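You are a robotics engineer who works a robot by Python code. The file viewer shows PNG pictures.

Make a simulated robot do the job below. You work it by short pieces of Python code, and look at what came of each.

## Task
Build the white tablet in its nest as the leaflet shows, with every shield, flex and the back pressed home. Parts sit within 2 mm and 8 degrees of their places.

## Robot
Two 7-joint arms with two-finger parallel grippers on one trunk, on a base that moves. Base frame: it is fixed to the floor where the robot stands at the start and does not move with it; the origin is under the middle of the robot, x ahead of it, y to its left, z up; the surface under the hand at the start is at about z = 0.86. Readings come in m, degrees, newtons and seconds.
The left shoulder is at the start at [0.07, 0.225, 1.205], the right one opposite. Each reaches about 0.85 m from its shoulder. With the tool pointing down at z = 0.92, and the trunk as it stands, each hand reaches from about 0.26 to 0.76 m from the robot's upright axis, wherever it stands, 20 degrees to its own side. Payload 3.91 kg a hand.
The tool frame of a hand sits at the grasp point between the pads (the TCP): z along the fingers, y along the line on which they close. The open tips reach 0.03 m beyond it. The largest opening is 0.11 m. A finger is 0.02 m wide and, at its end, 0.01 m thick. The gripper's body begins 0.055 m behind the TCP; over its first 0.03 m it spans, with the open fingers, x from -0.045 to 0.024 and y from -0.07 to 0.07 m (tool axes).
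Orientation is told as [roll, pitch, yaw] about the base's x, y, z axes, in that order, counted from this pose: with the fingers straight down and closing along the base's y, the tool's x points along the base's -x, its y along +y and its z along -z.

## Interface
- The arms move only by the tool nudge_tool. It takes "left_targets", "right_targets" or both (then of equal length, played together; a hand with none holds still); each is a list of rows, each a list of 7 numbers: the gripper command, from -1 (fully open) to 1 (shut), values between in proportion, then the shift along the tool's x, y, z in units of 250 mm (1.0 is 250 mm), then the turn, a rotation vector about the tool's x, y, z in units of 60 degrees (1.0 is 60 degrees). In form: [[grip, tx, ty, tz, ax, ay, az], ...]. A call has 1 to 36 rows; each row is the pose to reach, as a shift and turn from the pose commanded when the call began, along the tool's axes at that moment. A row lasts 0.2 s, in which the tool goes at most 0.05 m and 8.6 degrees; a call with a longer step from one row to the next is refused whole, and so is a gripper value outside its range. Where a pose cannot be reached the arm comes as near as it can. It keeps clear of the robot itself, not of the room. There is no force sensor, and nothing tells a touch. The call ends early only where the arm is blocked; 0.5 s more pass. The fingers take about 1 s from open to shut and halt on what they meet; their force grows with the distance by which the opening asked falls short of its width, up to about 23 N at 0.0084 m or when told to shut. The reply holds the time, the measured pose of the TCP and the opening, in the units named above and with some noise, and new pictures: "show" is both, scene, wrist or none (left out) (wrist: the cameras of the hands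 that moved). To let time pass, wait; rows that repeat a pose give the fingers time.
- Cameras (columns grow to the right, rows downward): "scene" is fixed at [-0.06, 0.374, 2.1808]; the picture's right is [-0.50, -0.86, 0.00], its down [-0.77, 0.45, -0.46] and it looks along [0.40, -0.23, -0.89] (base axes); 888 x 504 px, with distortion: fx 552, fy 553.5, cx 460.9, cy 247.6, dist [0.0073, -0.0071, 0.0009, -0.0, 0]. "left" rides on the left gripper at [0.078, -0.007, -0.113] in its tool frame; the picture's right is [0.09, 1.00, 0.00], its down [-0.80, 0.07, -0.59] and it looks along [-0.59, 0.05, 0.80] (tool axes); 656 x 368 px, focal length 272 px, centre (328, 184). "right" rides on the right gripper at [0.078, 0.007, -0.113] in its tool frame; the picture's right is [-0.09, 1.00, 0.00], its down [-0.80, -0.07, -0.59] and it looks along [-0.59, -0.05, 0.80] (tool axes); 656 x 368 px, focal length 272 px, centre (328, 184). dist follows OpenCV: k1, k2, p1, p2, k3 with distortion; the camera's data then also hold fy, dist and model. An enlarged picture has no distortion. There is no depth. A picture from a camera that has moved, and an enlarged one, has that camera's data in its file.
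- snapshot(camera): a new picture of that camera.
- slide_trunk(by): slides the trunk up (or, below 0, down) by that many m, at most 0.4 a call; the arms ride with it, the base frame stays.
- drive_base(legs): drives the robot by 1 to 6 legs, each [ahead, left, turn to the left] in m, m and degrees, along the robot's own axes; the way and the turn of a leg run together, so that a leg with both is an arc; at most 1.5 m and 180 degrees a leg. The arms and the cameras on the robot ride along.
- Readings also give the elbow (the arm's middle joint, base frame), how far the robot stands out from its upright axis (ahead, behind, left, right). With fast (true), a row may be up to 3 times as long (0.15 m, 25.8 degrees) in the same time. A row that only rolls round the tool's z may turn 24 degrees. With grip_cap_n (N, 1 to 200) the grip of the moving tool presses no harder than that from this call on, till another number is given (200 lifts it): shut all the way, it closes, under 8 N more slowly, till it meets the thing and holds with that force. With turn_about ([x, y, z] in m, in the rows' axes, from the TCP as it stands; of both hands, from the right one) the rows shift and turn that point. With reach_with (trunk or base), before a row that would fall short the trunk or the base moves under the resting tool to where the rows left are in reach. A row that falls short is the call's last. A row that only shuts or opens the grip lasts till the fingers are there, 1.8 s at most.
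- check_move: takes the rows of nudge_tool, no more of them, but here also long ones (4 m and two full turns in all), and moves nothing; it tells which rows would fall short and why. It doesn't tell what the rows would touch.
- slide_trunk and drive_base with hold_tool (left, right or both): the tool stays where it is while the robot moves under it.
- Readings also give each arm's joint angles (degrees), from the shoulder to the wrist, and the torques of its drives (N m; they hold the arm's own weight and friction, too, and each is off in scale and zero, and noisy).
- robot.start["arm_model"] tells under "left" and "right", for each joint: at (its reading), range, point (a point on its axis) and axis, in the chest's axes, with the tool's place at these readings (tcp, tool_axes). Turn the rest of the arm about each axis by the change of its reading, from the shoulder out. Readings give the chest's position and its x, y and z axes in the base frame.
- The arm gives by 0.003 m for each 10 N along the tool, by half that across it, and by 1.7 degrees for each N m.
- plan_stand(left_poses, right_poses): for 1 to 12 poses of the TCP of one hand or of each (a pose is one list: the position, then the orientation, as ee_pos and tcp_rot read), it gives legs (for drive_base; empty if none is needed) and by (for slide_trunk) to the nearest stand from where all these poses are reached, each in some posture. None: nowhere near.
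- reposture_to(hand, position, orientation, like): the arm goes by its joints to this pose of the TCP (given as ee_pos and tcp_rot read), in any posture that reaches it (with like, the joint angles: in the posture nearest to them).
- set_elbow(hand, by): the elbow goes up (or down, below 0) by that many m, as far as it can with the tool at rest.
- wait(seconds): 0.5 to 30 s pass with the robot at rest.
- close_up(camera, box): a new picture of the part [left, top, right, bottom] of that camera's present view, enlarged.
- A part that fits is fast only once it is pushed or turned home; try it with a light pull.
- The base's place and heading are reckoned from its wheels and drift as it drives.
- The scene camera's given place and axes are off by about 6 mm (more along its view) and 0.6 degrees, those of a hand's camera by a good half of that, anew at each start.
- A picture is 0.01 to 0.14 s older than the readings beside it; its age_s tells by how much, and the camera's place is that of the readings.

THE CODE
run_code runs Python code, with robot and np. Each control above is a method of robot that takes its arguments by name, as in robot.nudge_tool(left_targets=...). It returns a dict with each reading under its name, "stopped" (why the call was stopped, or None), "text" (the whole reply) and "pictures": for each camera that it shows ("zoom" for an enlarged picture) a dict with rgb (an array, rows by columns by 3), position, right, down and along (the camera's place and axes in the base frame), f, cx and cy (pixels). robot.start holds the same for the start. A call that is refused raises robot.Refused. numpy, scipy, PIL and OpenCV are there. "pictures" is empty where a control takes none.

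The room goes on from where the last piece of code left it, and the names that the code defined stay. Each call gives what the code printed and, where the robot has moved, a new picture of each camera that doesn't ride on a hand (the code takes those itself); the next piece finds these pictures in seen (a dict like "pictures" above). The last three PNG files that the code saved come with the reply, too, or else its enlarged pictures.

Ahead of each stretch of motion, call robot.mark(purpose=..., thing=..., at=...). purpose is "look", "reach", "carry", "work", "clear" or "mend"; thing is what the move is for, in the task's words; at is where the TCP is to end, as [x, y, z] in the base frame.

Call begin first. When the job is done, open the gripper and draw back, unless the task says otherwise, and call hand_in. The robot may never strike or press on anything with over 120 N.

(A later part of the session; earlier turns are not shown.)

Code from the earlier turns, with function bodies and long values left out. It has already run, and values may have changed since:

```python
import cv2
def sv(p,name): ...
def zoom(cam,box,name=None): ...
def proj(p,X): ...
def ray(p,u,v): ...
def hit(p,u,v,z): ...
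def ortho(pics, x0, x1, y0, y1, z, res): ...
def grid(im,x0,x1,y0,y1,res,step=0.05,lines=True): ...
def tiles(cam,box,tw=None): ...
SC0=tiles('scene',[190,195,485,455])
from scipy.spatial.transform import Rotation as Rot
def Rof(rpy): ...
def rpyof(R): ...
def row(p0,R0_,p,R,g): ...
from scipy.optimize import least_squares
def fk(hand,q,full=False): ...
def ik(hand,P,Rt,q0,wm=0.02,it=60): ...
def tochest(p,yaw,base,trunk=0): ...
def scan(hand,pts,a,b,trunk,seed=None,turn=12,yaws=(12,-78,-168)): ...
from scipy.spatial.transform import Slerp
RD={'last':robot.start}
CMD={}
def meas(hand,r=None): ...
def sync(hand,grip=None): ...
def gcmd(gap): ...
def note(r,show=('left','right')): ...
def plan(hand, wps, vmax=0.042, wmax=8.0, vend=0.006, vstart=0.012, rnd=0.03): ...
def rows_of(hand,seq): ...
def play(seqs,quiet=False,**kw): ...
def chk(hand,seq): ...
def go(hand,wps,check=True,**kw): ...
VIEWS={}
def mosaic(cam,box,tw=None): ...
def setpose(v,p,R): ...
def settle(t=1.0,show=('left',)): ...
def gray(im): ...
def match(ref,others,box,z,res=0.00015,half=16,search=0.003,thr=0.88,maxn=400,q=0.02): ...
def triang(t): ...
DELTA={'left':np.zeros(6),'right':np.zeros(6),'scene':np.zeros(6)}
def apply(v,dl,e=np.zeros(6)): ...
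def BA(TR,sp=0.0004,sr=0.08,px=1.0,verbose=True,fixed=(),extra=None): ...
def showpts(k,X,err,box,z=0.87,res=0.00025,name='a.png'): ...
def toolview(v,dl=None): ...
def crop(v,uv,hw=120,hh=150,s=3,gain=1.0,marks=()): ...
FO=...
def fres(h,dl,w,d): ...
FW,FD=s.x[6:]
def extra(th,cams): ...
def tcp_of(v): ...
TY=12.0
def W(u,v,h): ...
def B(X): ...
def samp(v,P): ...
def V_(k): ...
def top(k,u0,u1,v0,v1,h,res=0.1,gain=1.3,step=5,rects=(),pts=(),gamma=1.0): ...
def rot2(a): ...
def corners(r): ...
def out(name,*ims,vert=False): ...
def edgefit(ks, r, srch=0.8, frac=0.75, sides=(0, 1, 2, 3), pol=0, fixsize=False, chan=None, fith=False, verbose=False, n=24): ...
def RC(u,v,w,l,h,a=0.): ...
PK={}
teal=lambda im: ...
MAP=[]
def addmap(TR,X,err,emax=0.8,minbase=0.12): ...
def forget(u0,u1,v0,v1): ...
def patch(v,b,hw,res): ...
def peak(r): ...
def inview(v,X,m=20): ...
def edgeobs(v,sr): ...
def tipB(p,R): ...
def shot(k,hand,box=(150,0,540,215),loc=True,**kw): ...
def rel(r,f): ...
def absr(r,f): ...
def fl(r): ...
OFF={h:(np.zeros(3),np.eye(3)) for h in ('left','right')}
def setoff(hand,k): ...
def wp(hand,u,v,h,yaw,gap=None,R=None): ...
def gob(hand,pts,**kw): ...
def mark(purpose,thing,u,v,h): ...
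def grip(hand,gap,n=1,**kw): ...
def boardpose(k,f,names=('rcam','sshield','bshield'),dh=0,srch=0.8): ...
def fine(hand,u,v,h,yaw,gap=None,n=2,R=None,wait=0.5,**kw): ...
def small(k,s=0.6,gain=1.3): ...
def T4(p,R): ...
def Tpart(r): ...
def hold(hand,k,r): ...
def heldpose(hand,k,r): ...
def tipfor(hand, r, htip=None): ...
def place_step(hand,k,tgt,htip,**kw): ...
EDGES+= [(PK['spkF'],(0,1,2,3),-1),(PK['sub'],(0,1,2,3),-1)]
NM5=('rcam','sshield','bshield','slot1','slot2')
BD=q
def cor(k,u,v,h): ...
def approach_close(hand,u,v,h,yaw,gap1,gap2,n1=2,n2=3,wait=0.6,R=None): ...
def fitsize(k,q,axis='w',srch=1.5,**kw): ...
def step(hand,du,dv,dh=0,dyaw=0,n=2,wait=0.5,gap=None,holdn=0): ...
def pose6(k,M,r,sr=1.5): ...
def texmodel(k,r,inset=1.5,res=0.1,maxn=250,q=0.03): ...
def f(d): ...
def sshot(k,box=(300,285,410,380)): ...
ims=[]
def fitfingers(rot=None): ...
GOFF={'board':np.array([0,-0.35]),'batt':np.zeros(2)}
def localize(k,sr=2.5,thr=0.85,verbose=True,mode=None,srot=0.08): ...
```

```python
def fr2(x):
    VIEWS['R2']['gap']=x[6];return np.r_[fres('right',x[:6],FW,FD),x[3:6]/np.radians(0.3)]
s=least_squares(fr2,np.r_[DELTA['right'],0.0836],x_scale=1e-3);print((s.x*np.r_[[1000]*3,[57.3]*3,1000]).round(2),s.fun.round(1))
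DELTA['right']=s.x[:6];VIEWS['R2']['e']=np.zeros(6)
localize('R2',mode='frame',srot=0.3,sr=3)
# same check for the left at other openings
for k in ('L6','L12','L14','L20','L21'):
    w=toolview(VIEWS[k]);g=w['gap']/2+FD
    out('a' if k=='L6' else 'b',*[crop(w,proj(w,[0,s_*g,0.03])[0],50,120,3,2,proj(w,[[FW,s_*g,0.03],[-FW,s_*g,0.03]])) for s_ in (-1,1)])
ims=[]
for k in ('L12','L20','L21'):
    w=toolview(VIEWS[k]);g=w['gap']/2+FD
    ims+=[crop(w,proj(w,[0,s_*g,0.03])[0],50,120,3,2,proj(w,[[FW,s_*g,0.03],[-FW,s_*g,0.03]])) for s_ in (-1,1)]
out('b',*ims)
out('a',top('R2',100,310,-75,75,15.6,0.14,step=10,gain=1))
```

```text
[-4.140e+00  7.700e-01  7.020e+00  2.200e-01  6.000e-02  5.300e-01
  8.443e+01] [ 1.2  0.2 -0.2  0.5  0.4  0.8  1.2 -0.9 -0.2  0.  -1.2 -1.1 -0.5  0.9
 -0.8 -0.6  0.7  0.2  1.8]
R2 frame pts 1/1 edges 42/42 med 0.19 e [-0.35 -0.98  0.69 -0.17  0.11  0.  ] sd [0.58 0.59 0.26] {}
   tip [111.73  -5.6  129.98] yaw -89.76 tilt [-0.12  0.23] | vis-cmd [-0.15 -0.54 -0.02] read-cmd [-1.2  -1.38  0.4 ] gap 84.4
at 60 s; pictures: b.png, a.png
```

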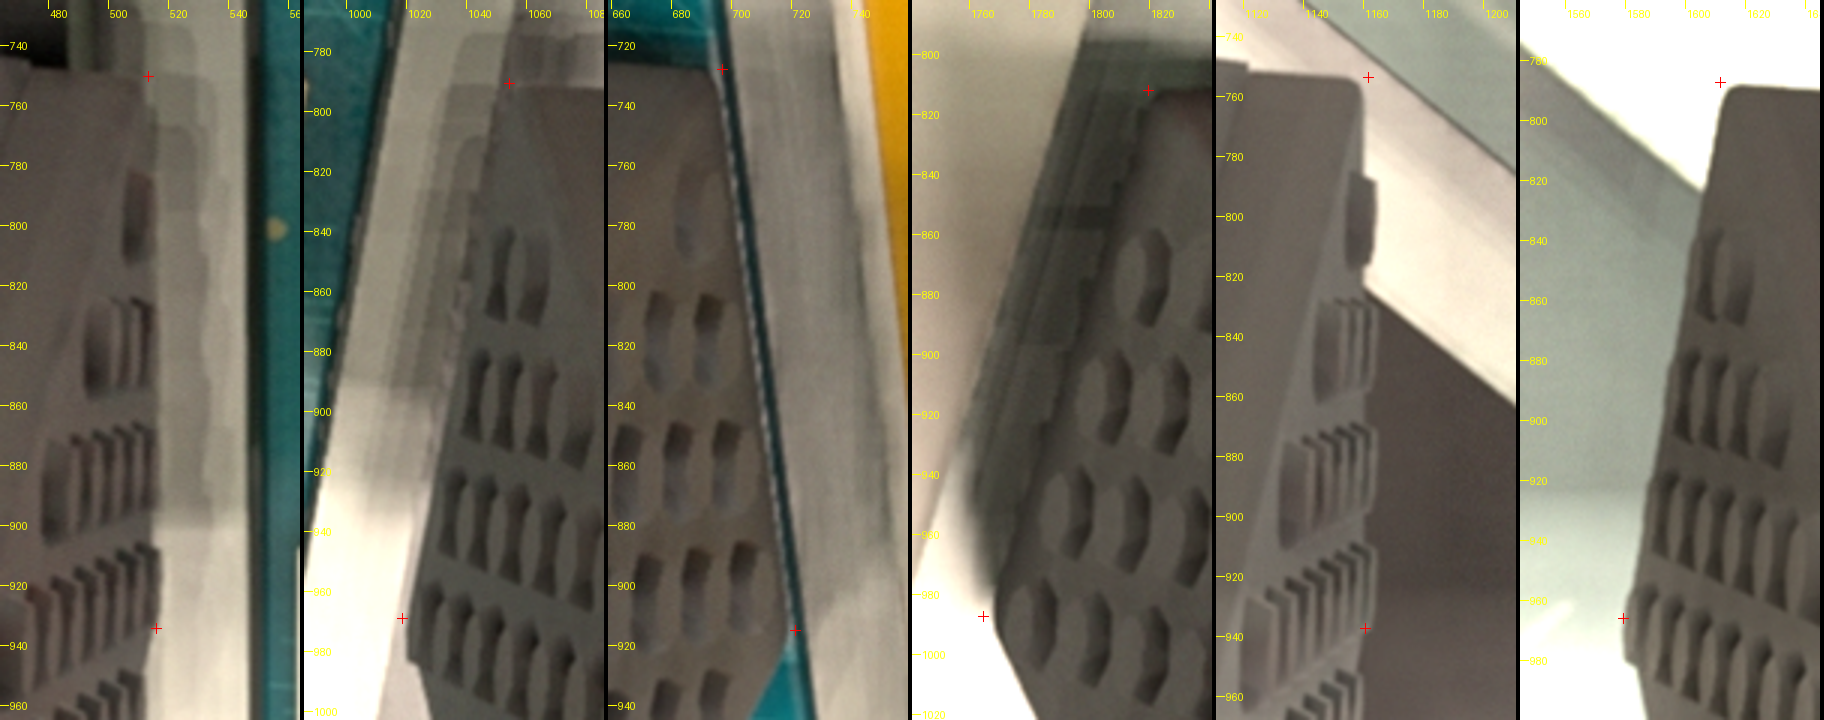

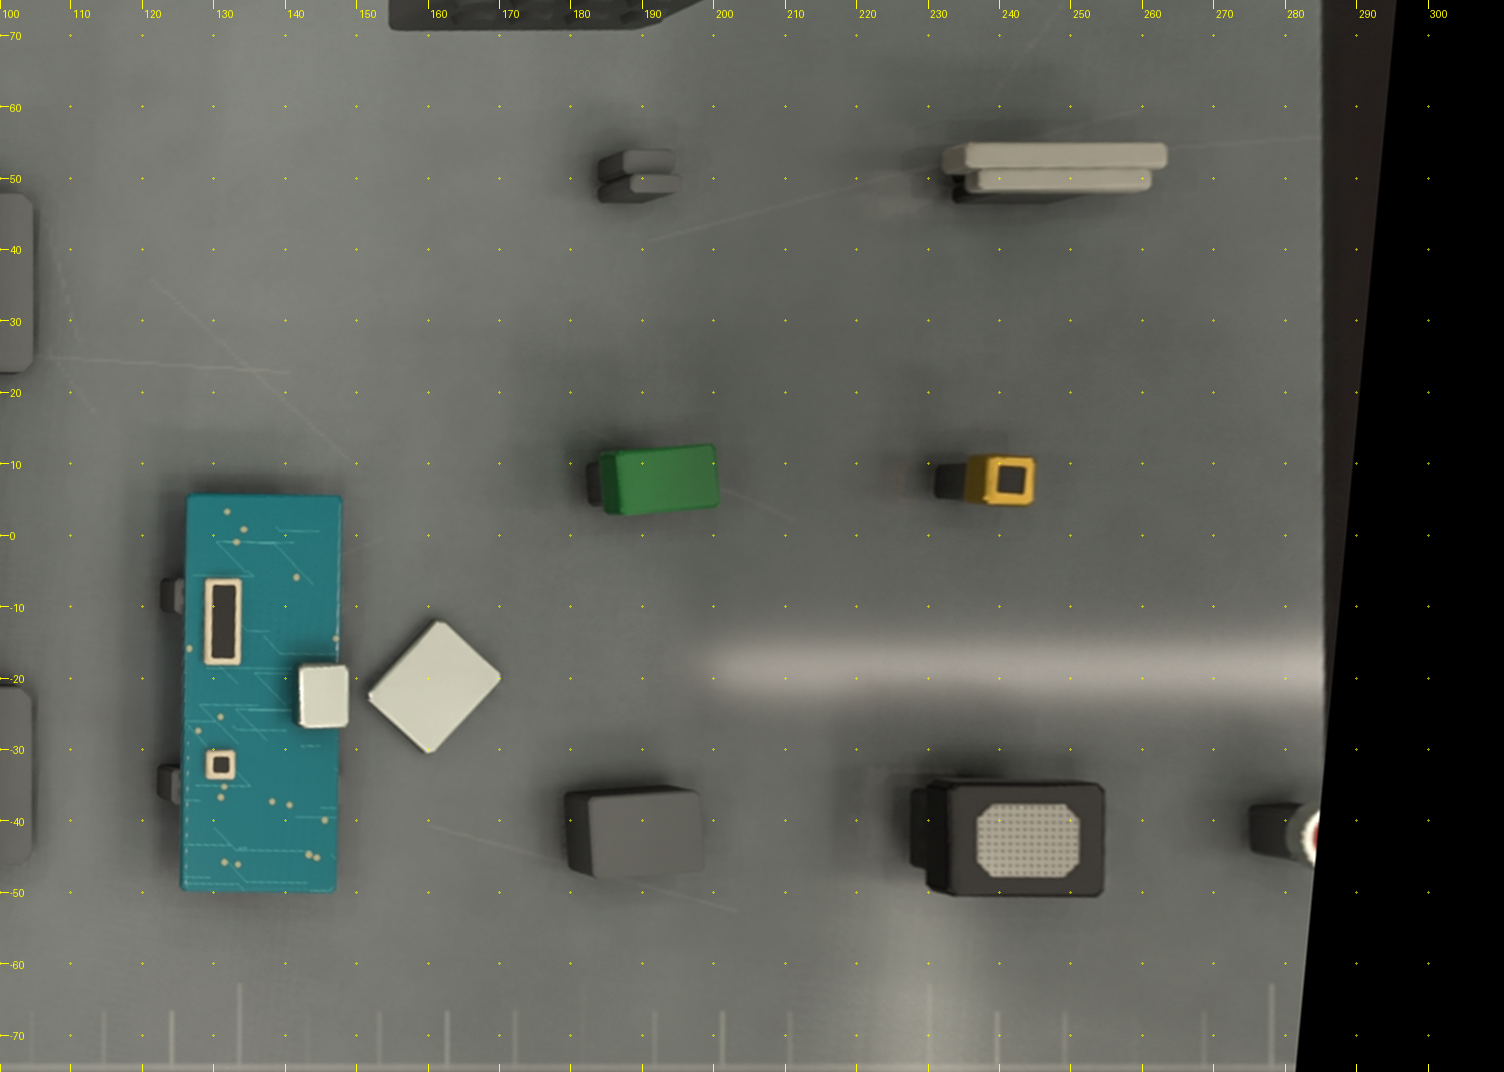

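```python
sb=edgefit('R2',RC(136.7,-22,22,56,15.6,-0.9),chan=teal,pol=1);print(sb)
OFF['right']=(W(-0.5,-0.5,0.2)-W(0,0,0),Rot.from_euler('z',0.25,degrees=True).as_matrix())
mark('reach','small board',sb['u'],sb['v'],14)
gob('right',[(sb['u'],sb['v'],45,-90+sb['a'],68),(sb['u'],sb['v'],14.4,-90+sb['a'],65)],vend=0.003)
settle(0.5,())
v=shot('R3','right',(150,0,560,215),loc=False);out('a',small('R3',0.5,1))
TRr=match('R3',['R2'],(0.40,0.56,0.05,0.30),0.8755,search=0.004,thr=0.85,q=0.005);print(len(TRr))
```

```text
{'u': 136.59, 'v': -22.05, 'w': 21.92, 'l': 55.71, 'a': -0.9, 'h': 15.6, 'q': '0.02/[24, 19, 24, 24]'}
t=61.9 right p=[0.4609, 0.225, 0.9043] rot=[-0.1, -0.2, -79.2] gap=0.0646 q=[98, 23, -128, 107, -55, -3, -97] err(mm)=[-2.5, 2.6, 0.1] (deg)=[-0.22, 0.06, -0.05]
92
at 62 s; pictures: scene, a.png
```

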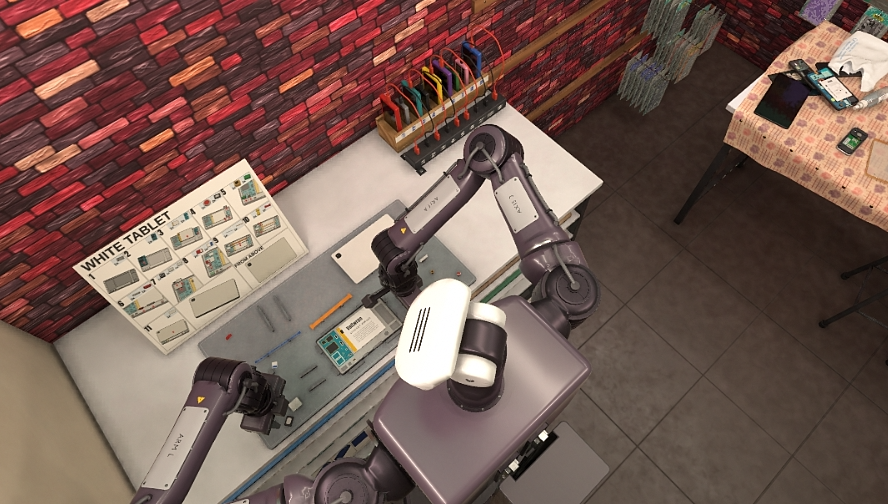

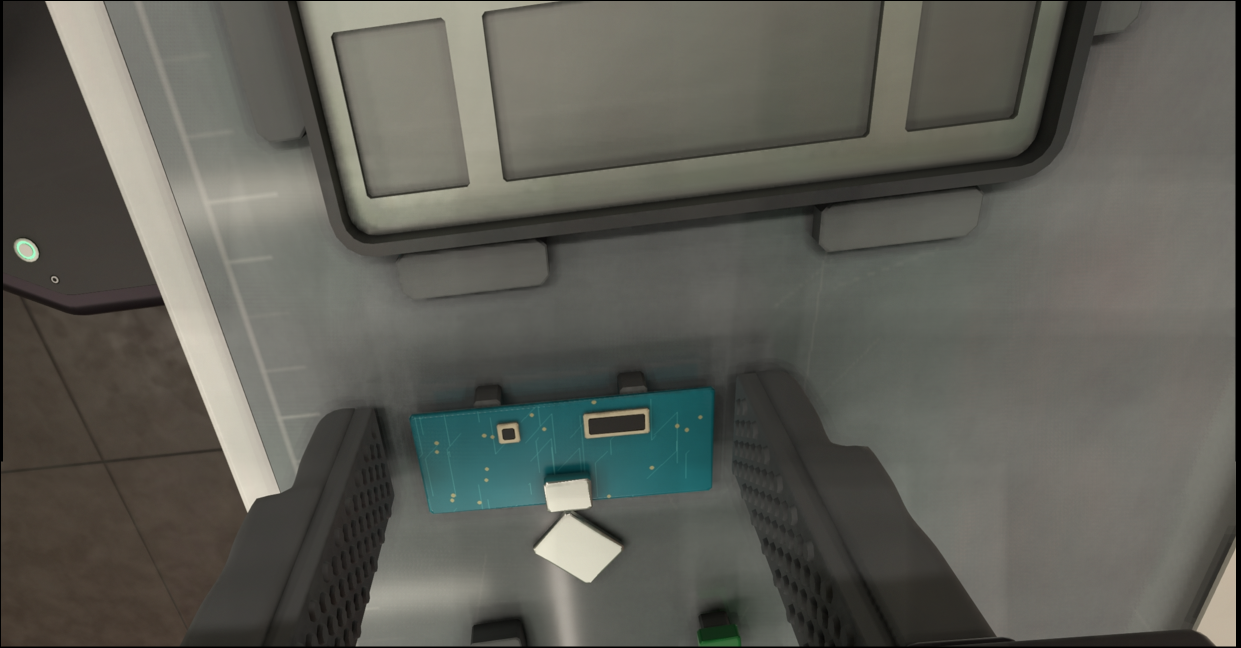

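```python
localize('R3',mode='frame',srot=0.2,sr=3)
q=fitsize('R3',dict(sb,w=22.5,l=56),axis='l',chan=teal,pol=1);print(q)
print(edgefit(['R2','R3'],q,chan=teal,pol=1,fith=True,sides=(0,1,2)))
out('a',top('R3',115,175,-60,15,q['h'],0.08,rects=[q],gain=1.5))
```

```text
R3 frame pts 0/0 edges 29/29 med 0.16 e [ 0.17 -0.02  0.15 -0.01  0.04  0.02] sd [0.13 0.12 0.26] {}
   tip [134.38 -23.29  13.05] yaw -91.26 tilt [-0.19 -0.35] | vis-cmd [-2.89 -1.63 -1.15] read-cmd [-2.95 -1.95  0.2 ] gap 64.6
{'u': 136.99, 'v': -22.11, 'w': 22.12, 'l': 56.0, 'a': -0.86, 'h': 14.71, 'q': '0.02/[24, 20, 24, 24]'}
{'u': 136.69, 'v': -22.09, 'w': 22.08, 'l': 55.79, 'a': -0.91, 'h': 15.2, 'q': '0.02/[48, 39, 48, 0]'}
at 62 s; pictures: a.png
```

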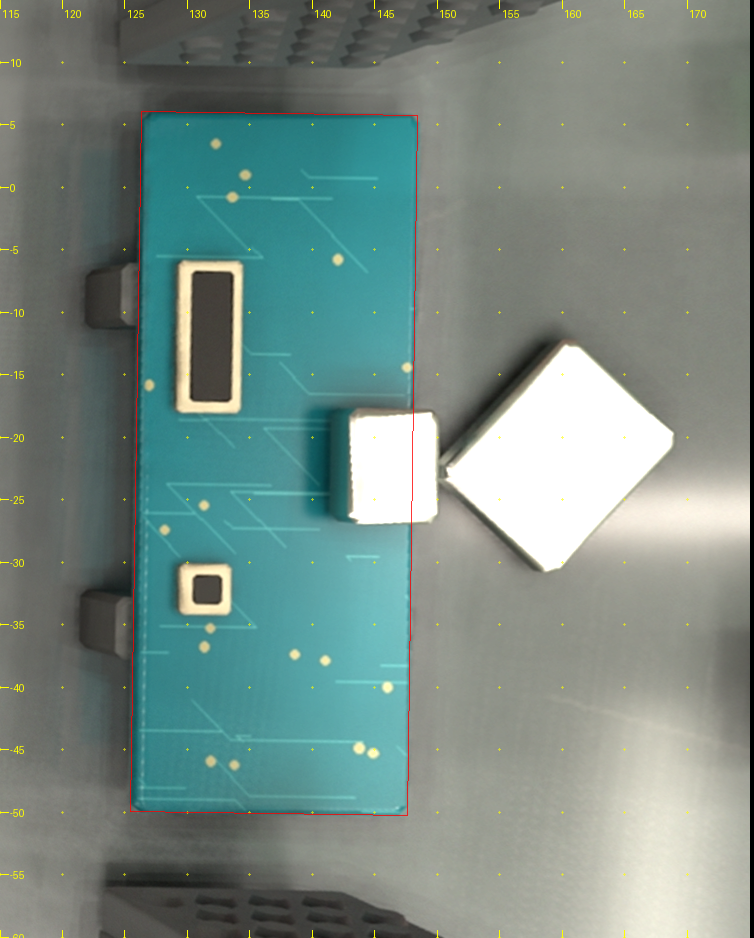

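```python
def boff(hand,du,dv,dh,dyaw=0): OFF[hand]=(W(du,dv,dh)-W(0,0,0),Rot.from_euler('z',dyaw,degrees=True).as_matrix())
def approach_close(hand,u,v,h,yaw,gap1,gap2,n1=2,nh=2,n2=3,wait=0.6,R=None):
    p,R,g1=wp(hand,u,v,h,yaw,gap1,R);c=CMD[hand];g2=gcmd(gap2/1000);sl=Slerp([0,1],Rot.from_matrix([c['R'],R]))
    seq=[(c['p']+(p-c['p'])*s,sl([s]).as_matrix()[0],c['g']+(g1-c['g'])*s) for s in np.linspace(0,1,n1+1)[1:]]
    seq+=[seq[-1]]*nh+[(p,R,g1+(g2-g1)*s) for s in np.linspace(0,1,n2+1)[1:]]
    play({hand:seq},quiet=True);return settle(wait,(hand,))
sb=dict(q,u=136.8,v=-22.1,w=22,l=56,a=-0.88,h=15.3)
boff('right',-1.0,-0.7,-0.8,-0.1)
approach_close('right',sb['u'],sb['v'],13.7,-90+sb['a'],61.5,53.5)
v=shot('R4','right',(150,0,560,215),mode='frame',srot=0.15);out('a',small('R4',0.4,1))
q=fitsize('R4',dict(sb,w=22.3,l=55.85),axis='l',chan=teal,pol=1);print(q)
```

```text
t=66.0 right p=[0.4627, 0.2237, 0.9042] rot=[-0.2, -0.1, -78.7] gap=0.0558 q=[98, 23, -128, 107, -55, -3, -98] err(mm)=[-1.0, 1.9, -0.3] (deg)=[-0.14, 0.18, 0.08]
R4 frame pts 0/0 edges 27/27 med 0.11 e [-0.56  0.77 -1.   -0.02  0.04  0.04] sd [0.12 0.1  0.23] {}
   tip [135.64 -21.98  13.8 ] yaw -90.74 tilt [-0.1  -0.22] | vis-cmd [-2.27 -0.53 -0.7 ] read-cmd [-2.11 -0.59 -0.3 ] gap 55.8
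{'u': 135.89, 'v': -21.94, 'w': 22.07, 'l': 55.85, 'a': -0.6, 'h': 15.3, 'q': '0.02/[24, 20, 24, 24]'}
at 66 s; pictures: scene, a.png
```

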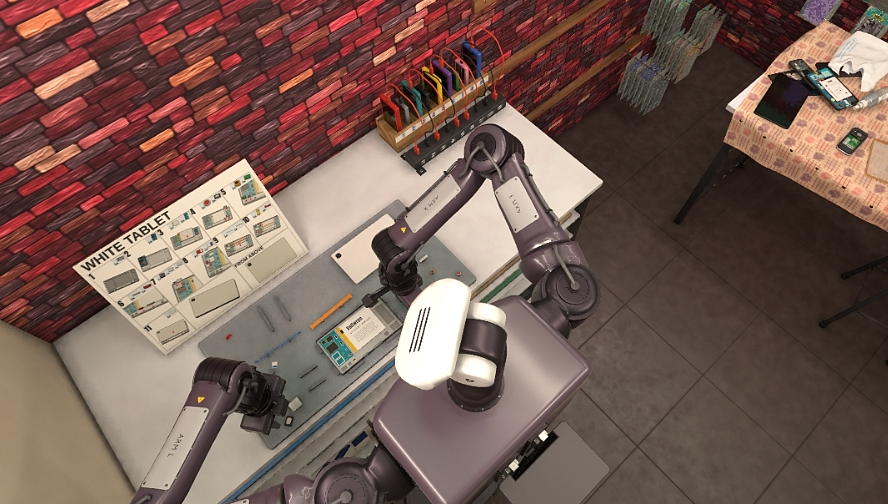

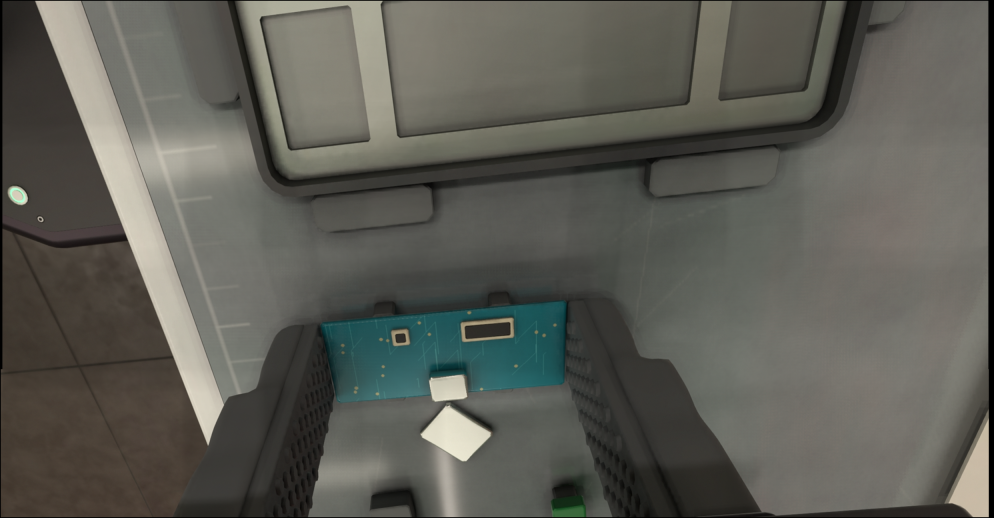

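```python
sb=dict(q,u=q['u']+0.22,w=22,l=56);hold('right','R4',sb)
SF={}
for nm,r in (('cOr2',RC(-5.8,10.2,5,12,16.1)),('cCoax2',RC(-5.8,-10,4,4,16.1))):
    f_=edgefit('R4',absr(r,sb),chan=lambda im:im[...,0],pol=1);SF[nm]=fl(rel(f_,sb));print(nm,SF[nm])
MS=texmodel('R4',dict(sb,w=21,l=54),inset=0.2,q=0.01)
def gob(hand,pts,holdn=3,check=True,**kw):
    seq=plan(hand,[wp(hand,*p) for p in pts],**kw)
    if check:
        t=chk(hand,seq)
        if 'every row is in reach' not in t: print(t);raise RuntimeError('not in reach')
    return play({hand:seq+[seq[-1]]*holdn})
EDGES[:]=[e for e in EDGES if e[0] is not PK['sub']]
boff('right',-2.2,-0.7,-0.7,0.1)
tgt=dict(PK['sub'],h=11.6);u,v_,h,R=tipfor('right',tgt,14.0)
mark('carry','small board',u,v_,13)
gob('right',[(134,-21,28,-90.6),(u+1,v_-1,27,0,None,R),(u,v_,13.8,0,None,R)],rnd=0.008,vend=0.003,vstart=0.005,holdn=4)
settle(0.5,())
v=shot('R5','right',(150,0,560,215));out('a',small('R5',0.5,1))
hp=heldpose('right','R5',sb);print(hp,pose6('R5',MS,hp),tgt,sep='\n')
```

```text
in tool [-0.47  0.04 28.5 ]
cOr2 {'u': -6.01, 'v': 9.97, 'w': 5.08, 'l': 12.03, 'a': 0.03, 'h': 16.1, 'q': '0.01/[24, 24, 24, 24]'}
cCoax2 {'u': -6.06, 'v': -10.07, 'w': 4.09, 'l': 3.98, 'a': 0.18, 'h': 16.1, 'q': '0.01/[24, 24, 24, 24]'}
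t=68.1 right p=[0.4738, 0.2837, 0.9057] rot=[-0.3, -0.1, -78.4] gap=0.0558 q=[96, 13, -124, 98, -57, 1, -96] err(mm)=[-0.6, -0.5, 1.2] (deg)=[0.08, 0.23, -0.02]
R5 frame pts 30/34 edges 7/11 med 0.16 e [-0.18 -0.38  0.15 -0.02  0.01  0.04] sd [0.09 0.09 0.15] {'batt': array([-0.01,  0.12])}
   tip [78.95  0.31 14.09] yaw -90.32 tilt [-0.29 -0.23] | vis-cmd [-0.09 -1.55 -0.41] read-cmd [ 0.4  -0.67  1.2 ] gap 55.8
{'u': 79.41, 'v': 0.35, 'w': 22.0, 'l': 56.0, 'a': -0.18, 'h': 15.59, 'q': '0.02/[24, 20, 24, 24]', 'tilt': [-0.0, 0.19]}
{'u': 79.4, 'v': 0.35, 'w': 22.0, 'l': 56.0, 'a': -0.19, 'h': 15.59, 'q': '34 pts 0.05', 'tilt': [-0.26, 0.27]}
{'u': 77.3, 'v': 1.3, 'w': 22.6, 'l': 56.6, 'a': -0.14, 'h': 11.6}
at 69 s; pictures: scene, a.png
```

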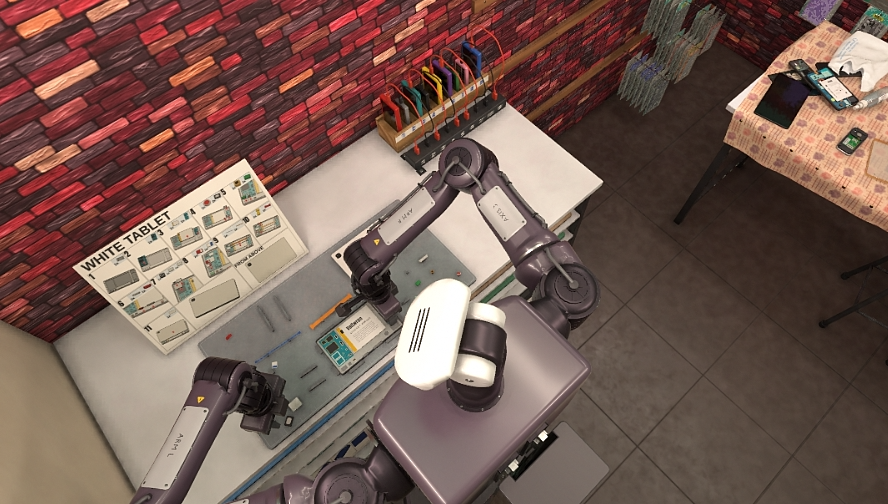

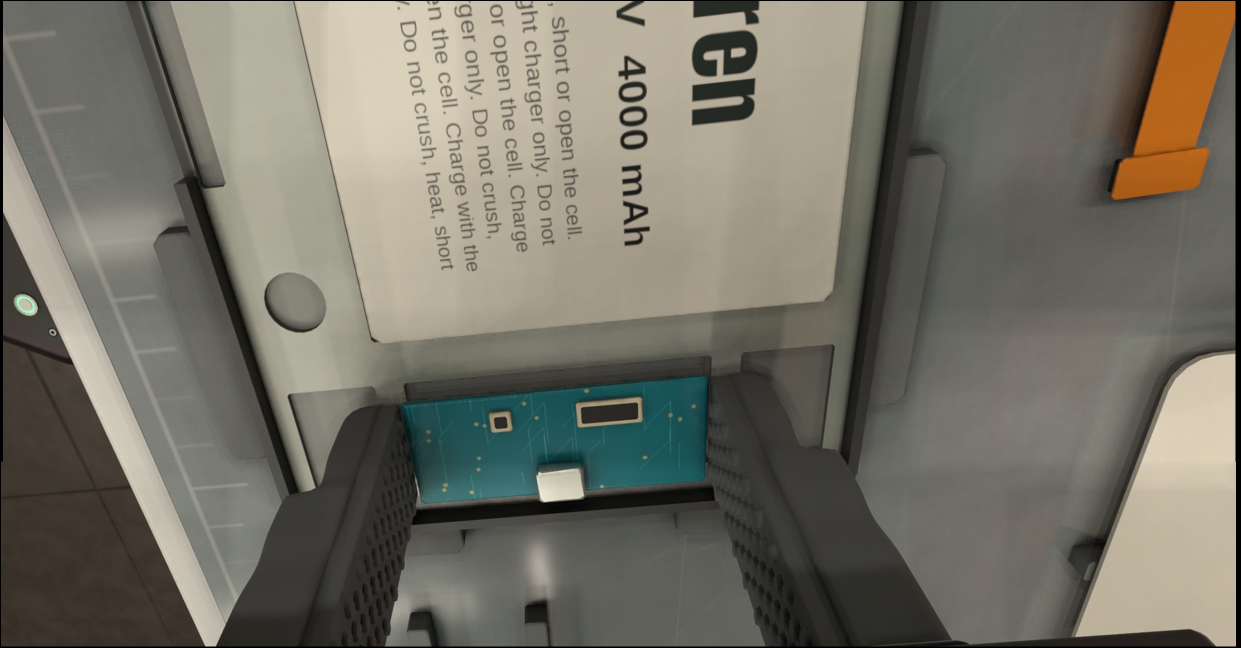

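```python
HIST=[]
def look(k,hand,r,tgt,box=(150,0,560,215),s=0.35,**kw):
    v=shot(k,hand,box,**kw);out('a',small(k,s,1.3 if hand=='left' else 1))
    hp=heldpose(hand,k,r);print('   part (%.2f, %.2f) h %.2f  ERR du %.2f dv %.2f da %.2f tilt'%(hp['u'],hp['v'],hp['h'],hp['u']-tgt['u'],hp['v']-tgt['v'],hp['a']-tgt['a']),hp['tilt']);return hp
step('right',-2.1,0.95,-0.9,0,n=3,holdn=1)
hp=look('R6','right',sb,tgt)
```

```text
t=69.5 right p=[0.4741, 0.2874, 0.9041] rot=[-0.3, -0.2, -78.4] gap=0.0558 q=[96, 13, -124, 97, -57, 2, -96] err(mm)=[-0.8, 0.9, 0.5] (deg)=[-0.02, 0.21, -0.02]
extra time 0.1
R6 frame pts 35/38 edges 4/10 med 0.16 e [ 0.31  0.63 -0.18 -0.01  0.01  0.01] sd [0.09 0.1  0.16] {'batt': array([0.01, 0.03])}
   tip [76.37  1.62 13.73] yaw -90.30 tilt [-0.21 -0.21] | vis-cmd [-0.55 -1.23  0.13] read-cmd [-1.08 -0.66  0.5 ] gap 55.8
   part (76.84, 1.67) h 15.24  ERR du -0.46 dv 0.37 da -0.02 tilt [0.01, 0.11]
at 70 s; pictures: scene, a.png
```

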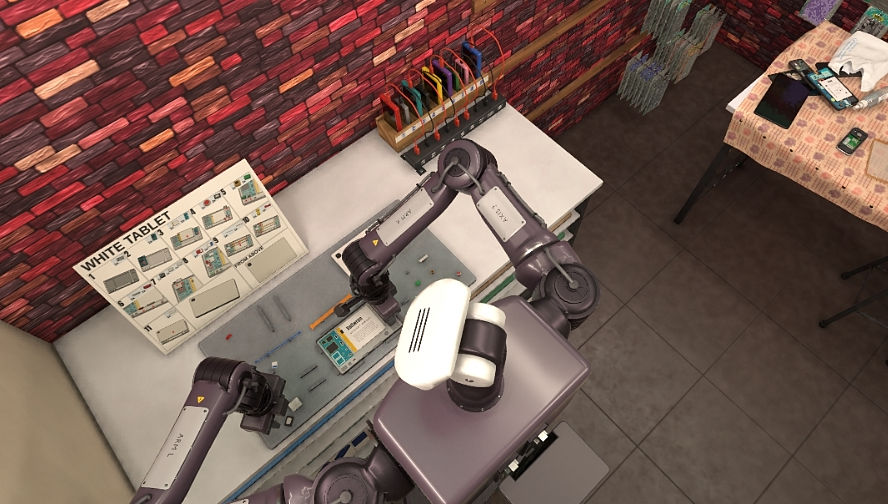

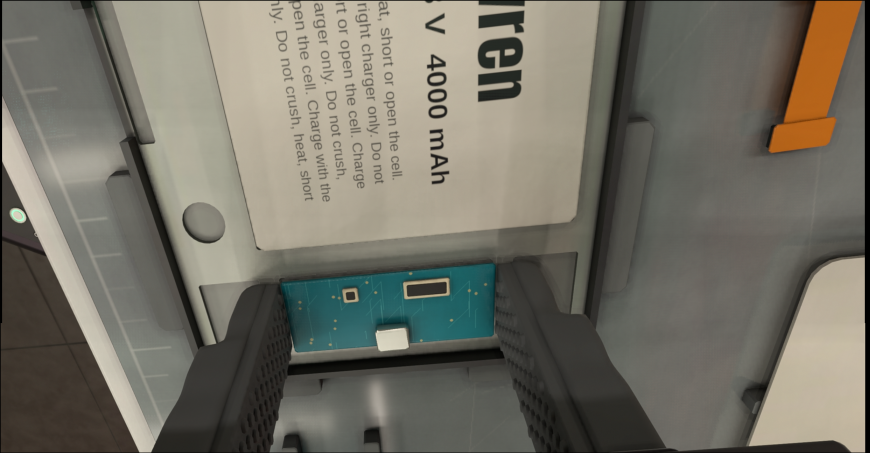

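```python
grip('right',62);settle(0.5,())
v=shot('R7','right',(150,0,560,215))
print(pose6('R7',MS,dict(sb,u=77.2,v=1.4,h=11.8,a=-0.14)))
out('a',top('R7',55,100,-35,38,12.15,0.08,rects=[PK['sub']],gain=1.4))
```

```text
t=70.8 right p=[0.4732, 0.2863, 0.9035] rot=[-0.3, -0.2, -78.4] gap=0.0614 q=[96, 13, -124, 97, -57, 2, -97] err(mm)=[-1.7, -0.2, -0.1] (deg)=[-0.02, 0.21, -0.02]
R7 frame pts 35/38 edges 4/7 med 0.20 e [-1.2   0.29 -0.76 -0.01  0.02  0.07] sd [0.09 0.1  0.15] {'batt': array([0.01, 0.03])}
   tip [76.14  1.98 13.08] yaw -90.34 tilt [-0.21 -0.23] | vis-cmd [-0.79 -0.87 -0.52] read-cmd [-0.25 -1.55 -0.1 ] gap 61.4
{'u': 76.75, 'v': 1.99, 'w': 22.0, 'l': 56.0, 'a': 0.07, 'h': 12.52, 'q': '26 pts 0.29', 'tilt': [2.03, 4.54]}
at 71 s; pictures: scene, a.png
```

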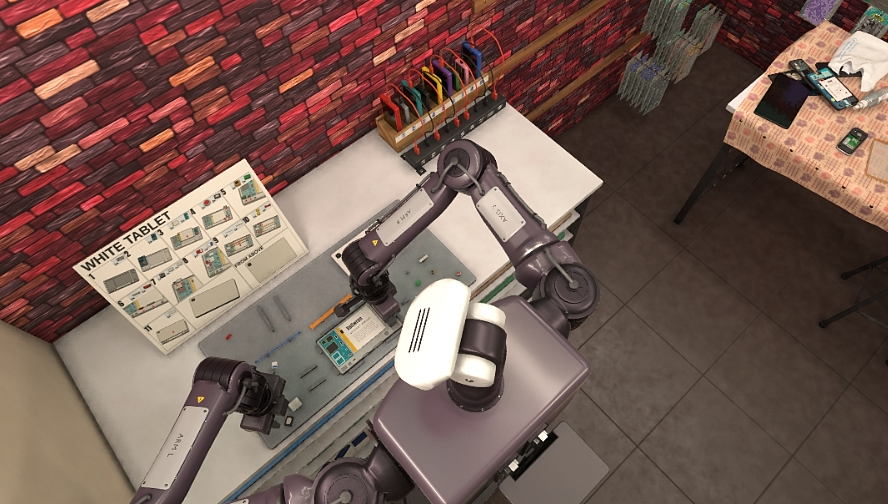

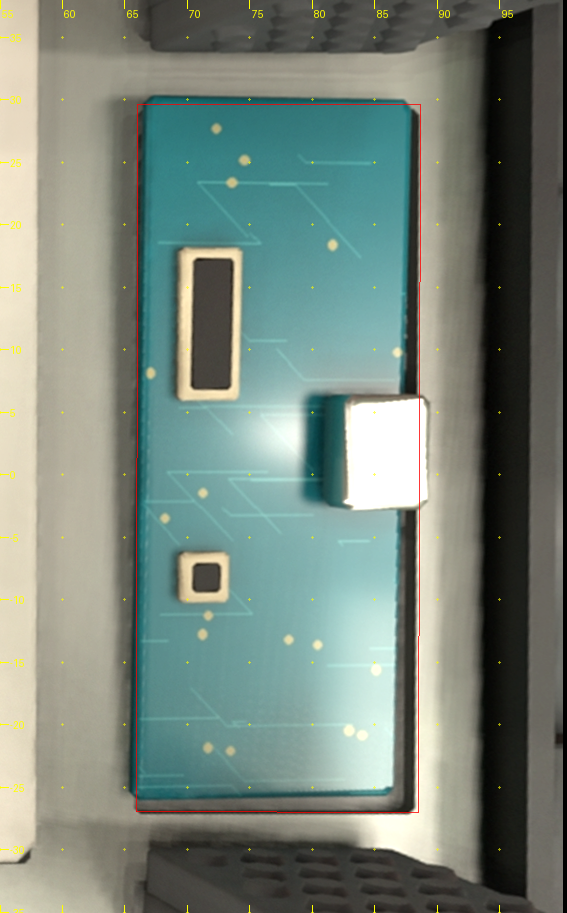

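```python
def seqb(hand,items):
    # items: (u,v,h,yaw,gap,n)
    c=CMD[hand];p0,R0_,g0=c['p'],c['R'],c['g'];seq=[]
    for u,v,h,yaw,gap,n in items:
        p,R,g=wp(hand,u,v,h,yaw if np.isscalar(yaw) else 0,gap,None if np.isscalar(yaw) else yaw);g=g0 if g is None else g;sl=Slerp([0,1],Rot.from_matrix([R0_,R]))
        seq+=[(p0+(p-p0)*s,sl([s]).as_matrix()[0],g0+(g-g0)*s) for s in np.linspace(0,1,n+1)[1:]];p0,R0_,g0=p,R,g
    return seq
boff('right',-0.7,-1.0,-0.3,0);Rk=CMD['right']['R']
mark('mend','small board',77.5,0.5,12.5)
play({'right':seqb('right',[(76.2,1.8,16.5,Rk,58,2),(76.0,1.9,16.0,Rk,35,3),(76.0,1.9,14.5,Rk,35,1),(76.0,1.9,12.5,Rk,35,2),(76.0,1.9,12.4,Rk,35,1),(77.7,0.2,12.2,Rk,35,5),(77.7,0.2,12.2,Rk,35,1),(77.7,0.2,17,Rk,35,2)])})
settle(0.5,())
v=shot('R8','right',(150,0,560,215))
print(pose6('R8',MS,dict(sb,u=77.3,v=1.3,h=11.7,a=-0.14)))
out('a',top('R8',55,100,-35,38,12.15,0.08,rects=[PK['sub']],gain=1.4))
```

```text
t=75.5 right p=[0.4733, 0.2859, 0.908] rot=[-0.2, -0.1, -78.4] gap=0.0345 q=[96, 13, -124, 98, -57, 2, -96] err(mm)=[-0.2, 1.2, 0.7] (deg)=[0.1, 0.13, -0.02]
R8 frame pts 32/35 edges 13/16 med 0.28 e [-1.   -0.19  0.21 -0.03  0.03  0.05] sd [0.08 0.09 0.13] {'batt': array([-0.02,  0.13])}
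   tip [77.47  1.2  17.4 ] yaw -90.27 tilt [-0.13 -0.22] | vis-cmd [-0.92  0.02  0.1 ] read-cmd [-1.42  0.1   0.7 ] gap 34.5
{'u': 77.46, 'v': 1.27, 'w': 22.0, 'l': 56.0, 'a': -0.04, 'h': 11.11, 'q': '24 pts 0.07', 'tilt': [0.09, -0.12]}
at 76 s; pictures: scene, a.png
```

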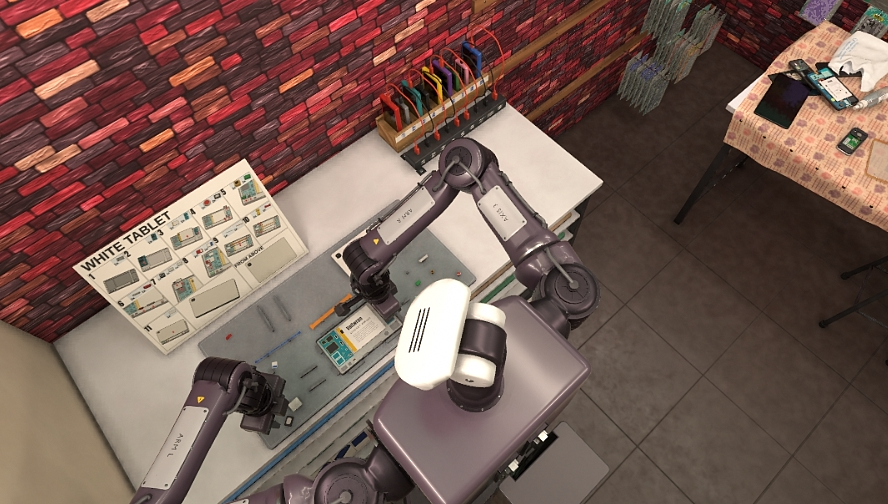

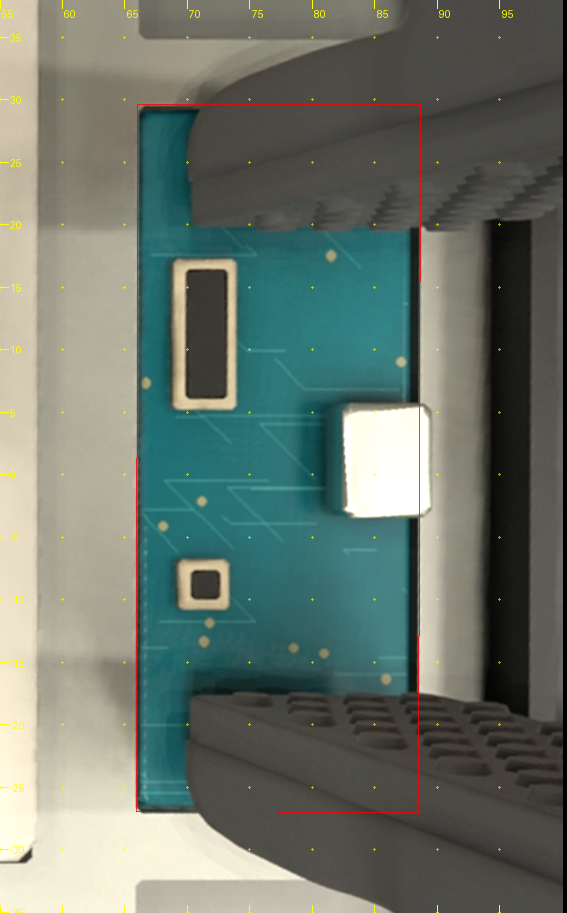

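```python
SB=pose6('R8',MS,dict(sb,u=77.46,v=1.27,h=11.2,a=-0.04));SB['h']=11.6
def addtex(k,M,r,g,n=60,h=None):
    for q_ in M['pts'][:n]:
        a=absr(dict(u=q_[0],v=q_[1],a=0),r);MAP.append(dict(b=np.array([a['u'],a['v'],r['h']]),refs=[k],g=g))
spL=edgefit(['L21','L3'],RC(-250,-57,22,16,12.3,38),srch=1.5,pol=-1,sides=[(0,1,3),(0,)],fixsize=True);print(spL)
out('a',top('L21',-275,-225,-80,-30,12.3,0.07,rects=[spL],gain=2))
mo=B(hit(VIEWS['S1'],*proj(VIEWS['S1'],W(286.3,-41.8,15.5))[0],0.8777));print(mo)
```

```text
{'u': -250.9, 'v': -56.29, 'w': 22.0, 'l': 16.0, 'a': 39.69, 'h': 12.3, 'q': '0.02/[28, 6, 0, 12]'}
[285.63868254 -42.5881756   17.7       ]
at 76 s; pictures: a.png
```

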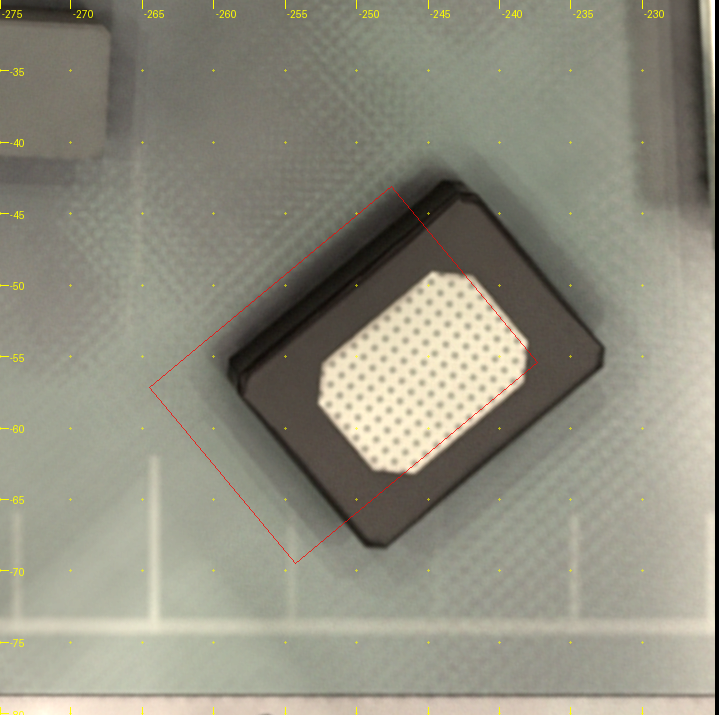

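```python
GR=edgefit(['L21','L3'],RC(-245.3,-56.1,14.3,10.4,12.3,40),srch=1.0,pol=1,frac=0.55,fith=True,sides=[(0,1,2,3),(0,1,2,3)]);print(GR)
GR=edgefit('L21',GR,pol=1,frac=0.55);print(GR,edgefit('L21',dict(GR,w=22,l=16),pol=-1,sides=(0,1,3)))
def fixscene(t):
    v=dict(t);v['cam']='scene';v['Rg']=VIEWS['S1']['Rg'];v['pg']=VIEWS['S1']['pg'];setpose(v,*apply(v,DELTA['scene']));return v
S0=[fixscene(t) for t in SC0]
def topm(pics,u0,u1,v0,v1,h,res):
    U,Vv=np.meshgrid(np.arange(u0,u1,res)+res/2,np.arange(v1,v0,-res)-res/2);P=W(U,Vv,h);o=np.zeros(U.shape+(3,),np.uint8)
    for p in pics:
        im=samp(p,P);m=cv2.erode((im.max(2)>0).astype(np.uint8),np.ones((7,7),np.uint8))>0;o[m]=im[m]
    return o
def mos_of(ts):
    global tiles
    keep=tiles;tiles=lambda *a:ts
    try: return mosaic('scene',None)
    finally: tiles=keep
VIEWS['S0']=mos_of(SC0);setpose(VIEWS['S0'],*apply(VIEWS['S0'],DELTA['scene']))
out('a',top('S0',-325,-95,-75,220,9.5,0.25,step=20,gain=1.4),top('S0',140,320,-75,220,15.5,0.25,step=20,gain=1.2))
```

```text
{'u': -245.42, 'v': -56.06, 'w': 14.11, 'l': 10.09, 'a': 39.69, 'h': 12.39, 'q': '0.02/[48, 48, 48, 48]'}
{'u': -245.41, 'v': -56.07, 'w': 14.05, 'l': 10.06, 'a': 39.73, 'h': 12.39, 'q': '0.01/[24, 24, 24, 24]'} {'u': -245.56, 'v': -55.9, 'w': 21.88, 'l': 15.97, 'a': 39.82, 'h': 12.39, 'q': '0.01/[24, 24, 0, 24]'}
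at 76 s; pictures: a.png
```

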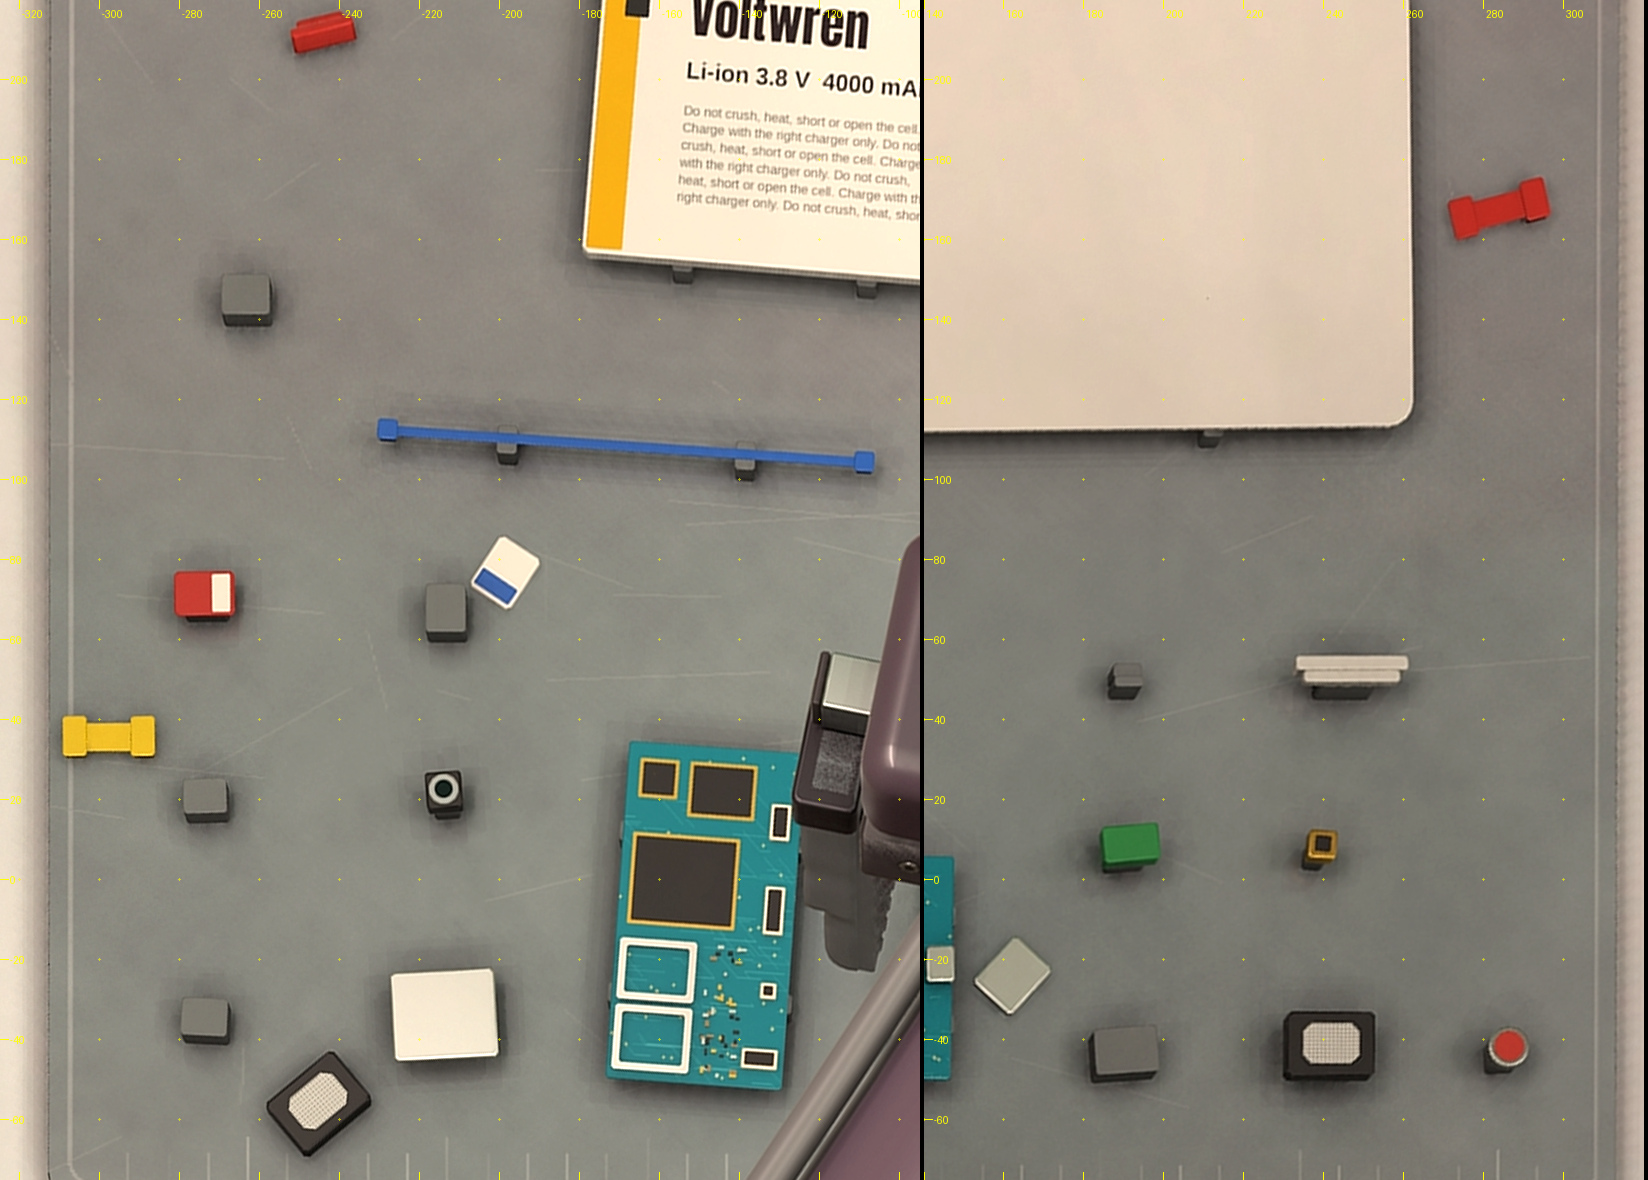

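```python
def both(pl,pr,holdn=2,delay_l=0,delay_r=0,kl={},kr={}):
    sl=plan('left',[wp('left',*p) for p in pl],**kl);sr=plan('right',[wp('right',*p) for p in pr],**kr)
    c=CMD['left'];sl=[(c['p'],c['R'],c['g'])]*delay_l+sl;c=CMD['right'];sr=[(c['p'],c['R'],c['g'])]*delay_r+sr
    n=max(len(sl),len(sr));sl+=[sl[-1]]*(n-len(sl));sr+=[sr[-1]]*(n-len(sr))
    t=robot.check_move(left_targets=rows_of('left',sl[-36:]),right_targets=rows_of('right',sr[-36:]))['text']
    if 'short' in t: print(t);raise RuntimeError('not in reach')
    return play({'left':sl+[sl[-1]]*holdn,'right':sr+[sr[-1]]*holdn})
boff('left',-0.3,0.4,0.3);boff('right',-1.5,-0.7,-0.4)
mark('reach','speaker and motor',-245.45,-56,10.8)
both([(-245.45,-56,28,-50.3,25),(-245.45,-56,11.2,-50.3,25)],[(82,0,48,-95,32),(283,-41,50,-178,20),(285.6,-41.2,18.5,-180,19)],kl=dict(vend=0.003,rnd=0.01),kr=dict(vend=0.003,vstart=0.008,rnd=0.02))
settle(0.5,())
shot('L22','left',(190,0,470,200));shot('R9','right',(190,0,470,200),loc=False)
out('a',small('L22',0.5),small('R9',0.5,1))
q=fitsize('L22',dict(GR,w=14.05,l=10.05),axis='l',pol=1,frac=0.55,srch=2.0);print(q)
```

```text
t=80.1 left p=[0.3496, 0.5903, 0.8999] rot=[-0.1, 0.0, -38.1] gap=0.0252 q=[86, 65, -116, 116, -64, -14, 87] err(mm)=[-0.3, 1.2, -1.0] (deg)=[-0.08, 0.06, 0.2]
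t=80.1 right p=[0.4747, 0.0712, 0.9086] rot=[0.0, -0.2, -167.7] gap=0.0199 q=[95, 57, -124, 115, -61, -10, -35] err(mm)=[-1.4, -0.6, -0.3] (deg)=[-0.04, 0.2, 0.3]
L22 static pts 12/15 edges 0/0 med 0.48 e [ 0.06  0.43 -0.08  0.    0.   -0.01] sd [0.36 0.25 0.74] {}
   tip [-246.33  -56.64   10.3 ] yaw -50.26 tilt [-0.09  0.01] | vis-cmd [-1.2 -0.2 -0.6] read-cmd [-1.24  0.1  -1.  ] gap 25.2
{'u': -245.25, 'v': -55.92, 'w': 14.09, 'l': 10.05, 'a': 39.69, 'h': 11.85, 'q': '0.00/[24, 24, 24, 24]'}
at 81 s; pictures: scene, a.png
```

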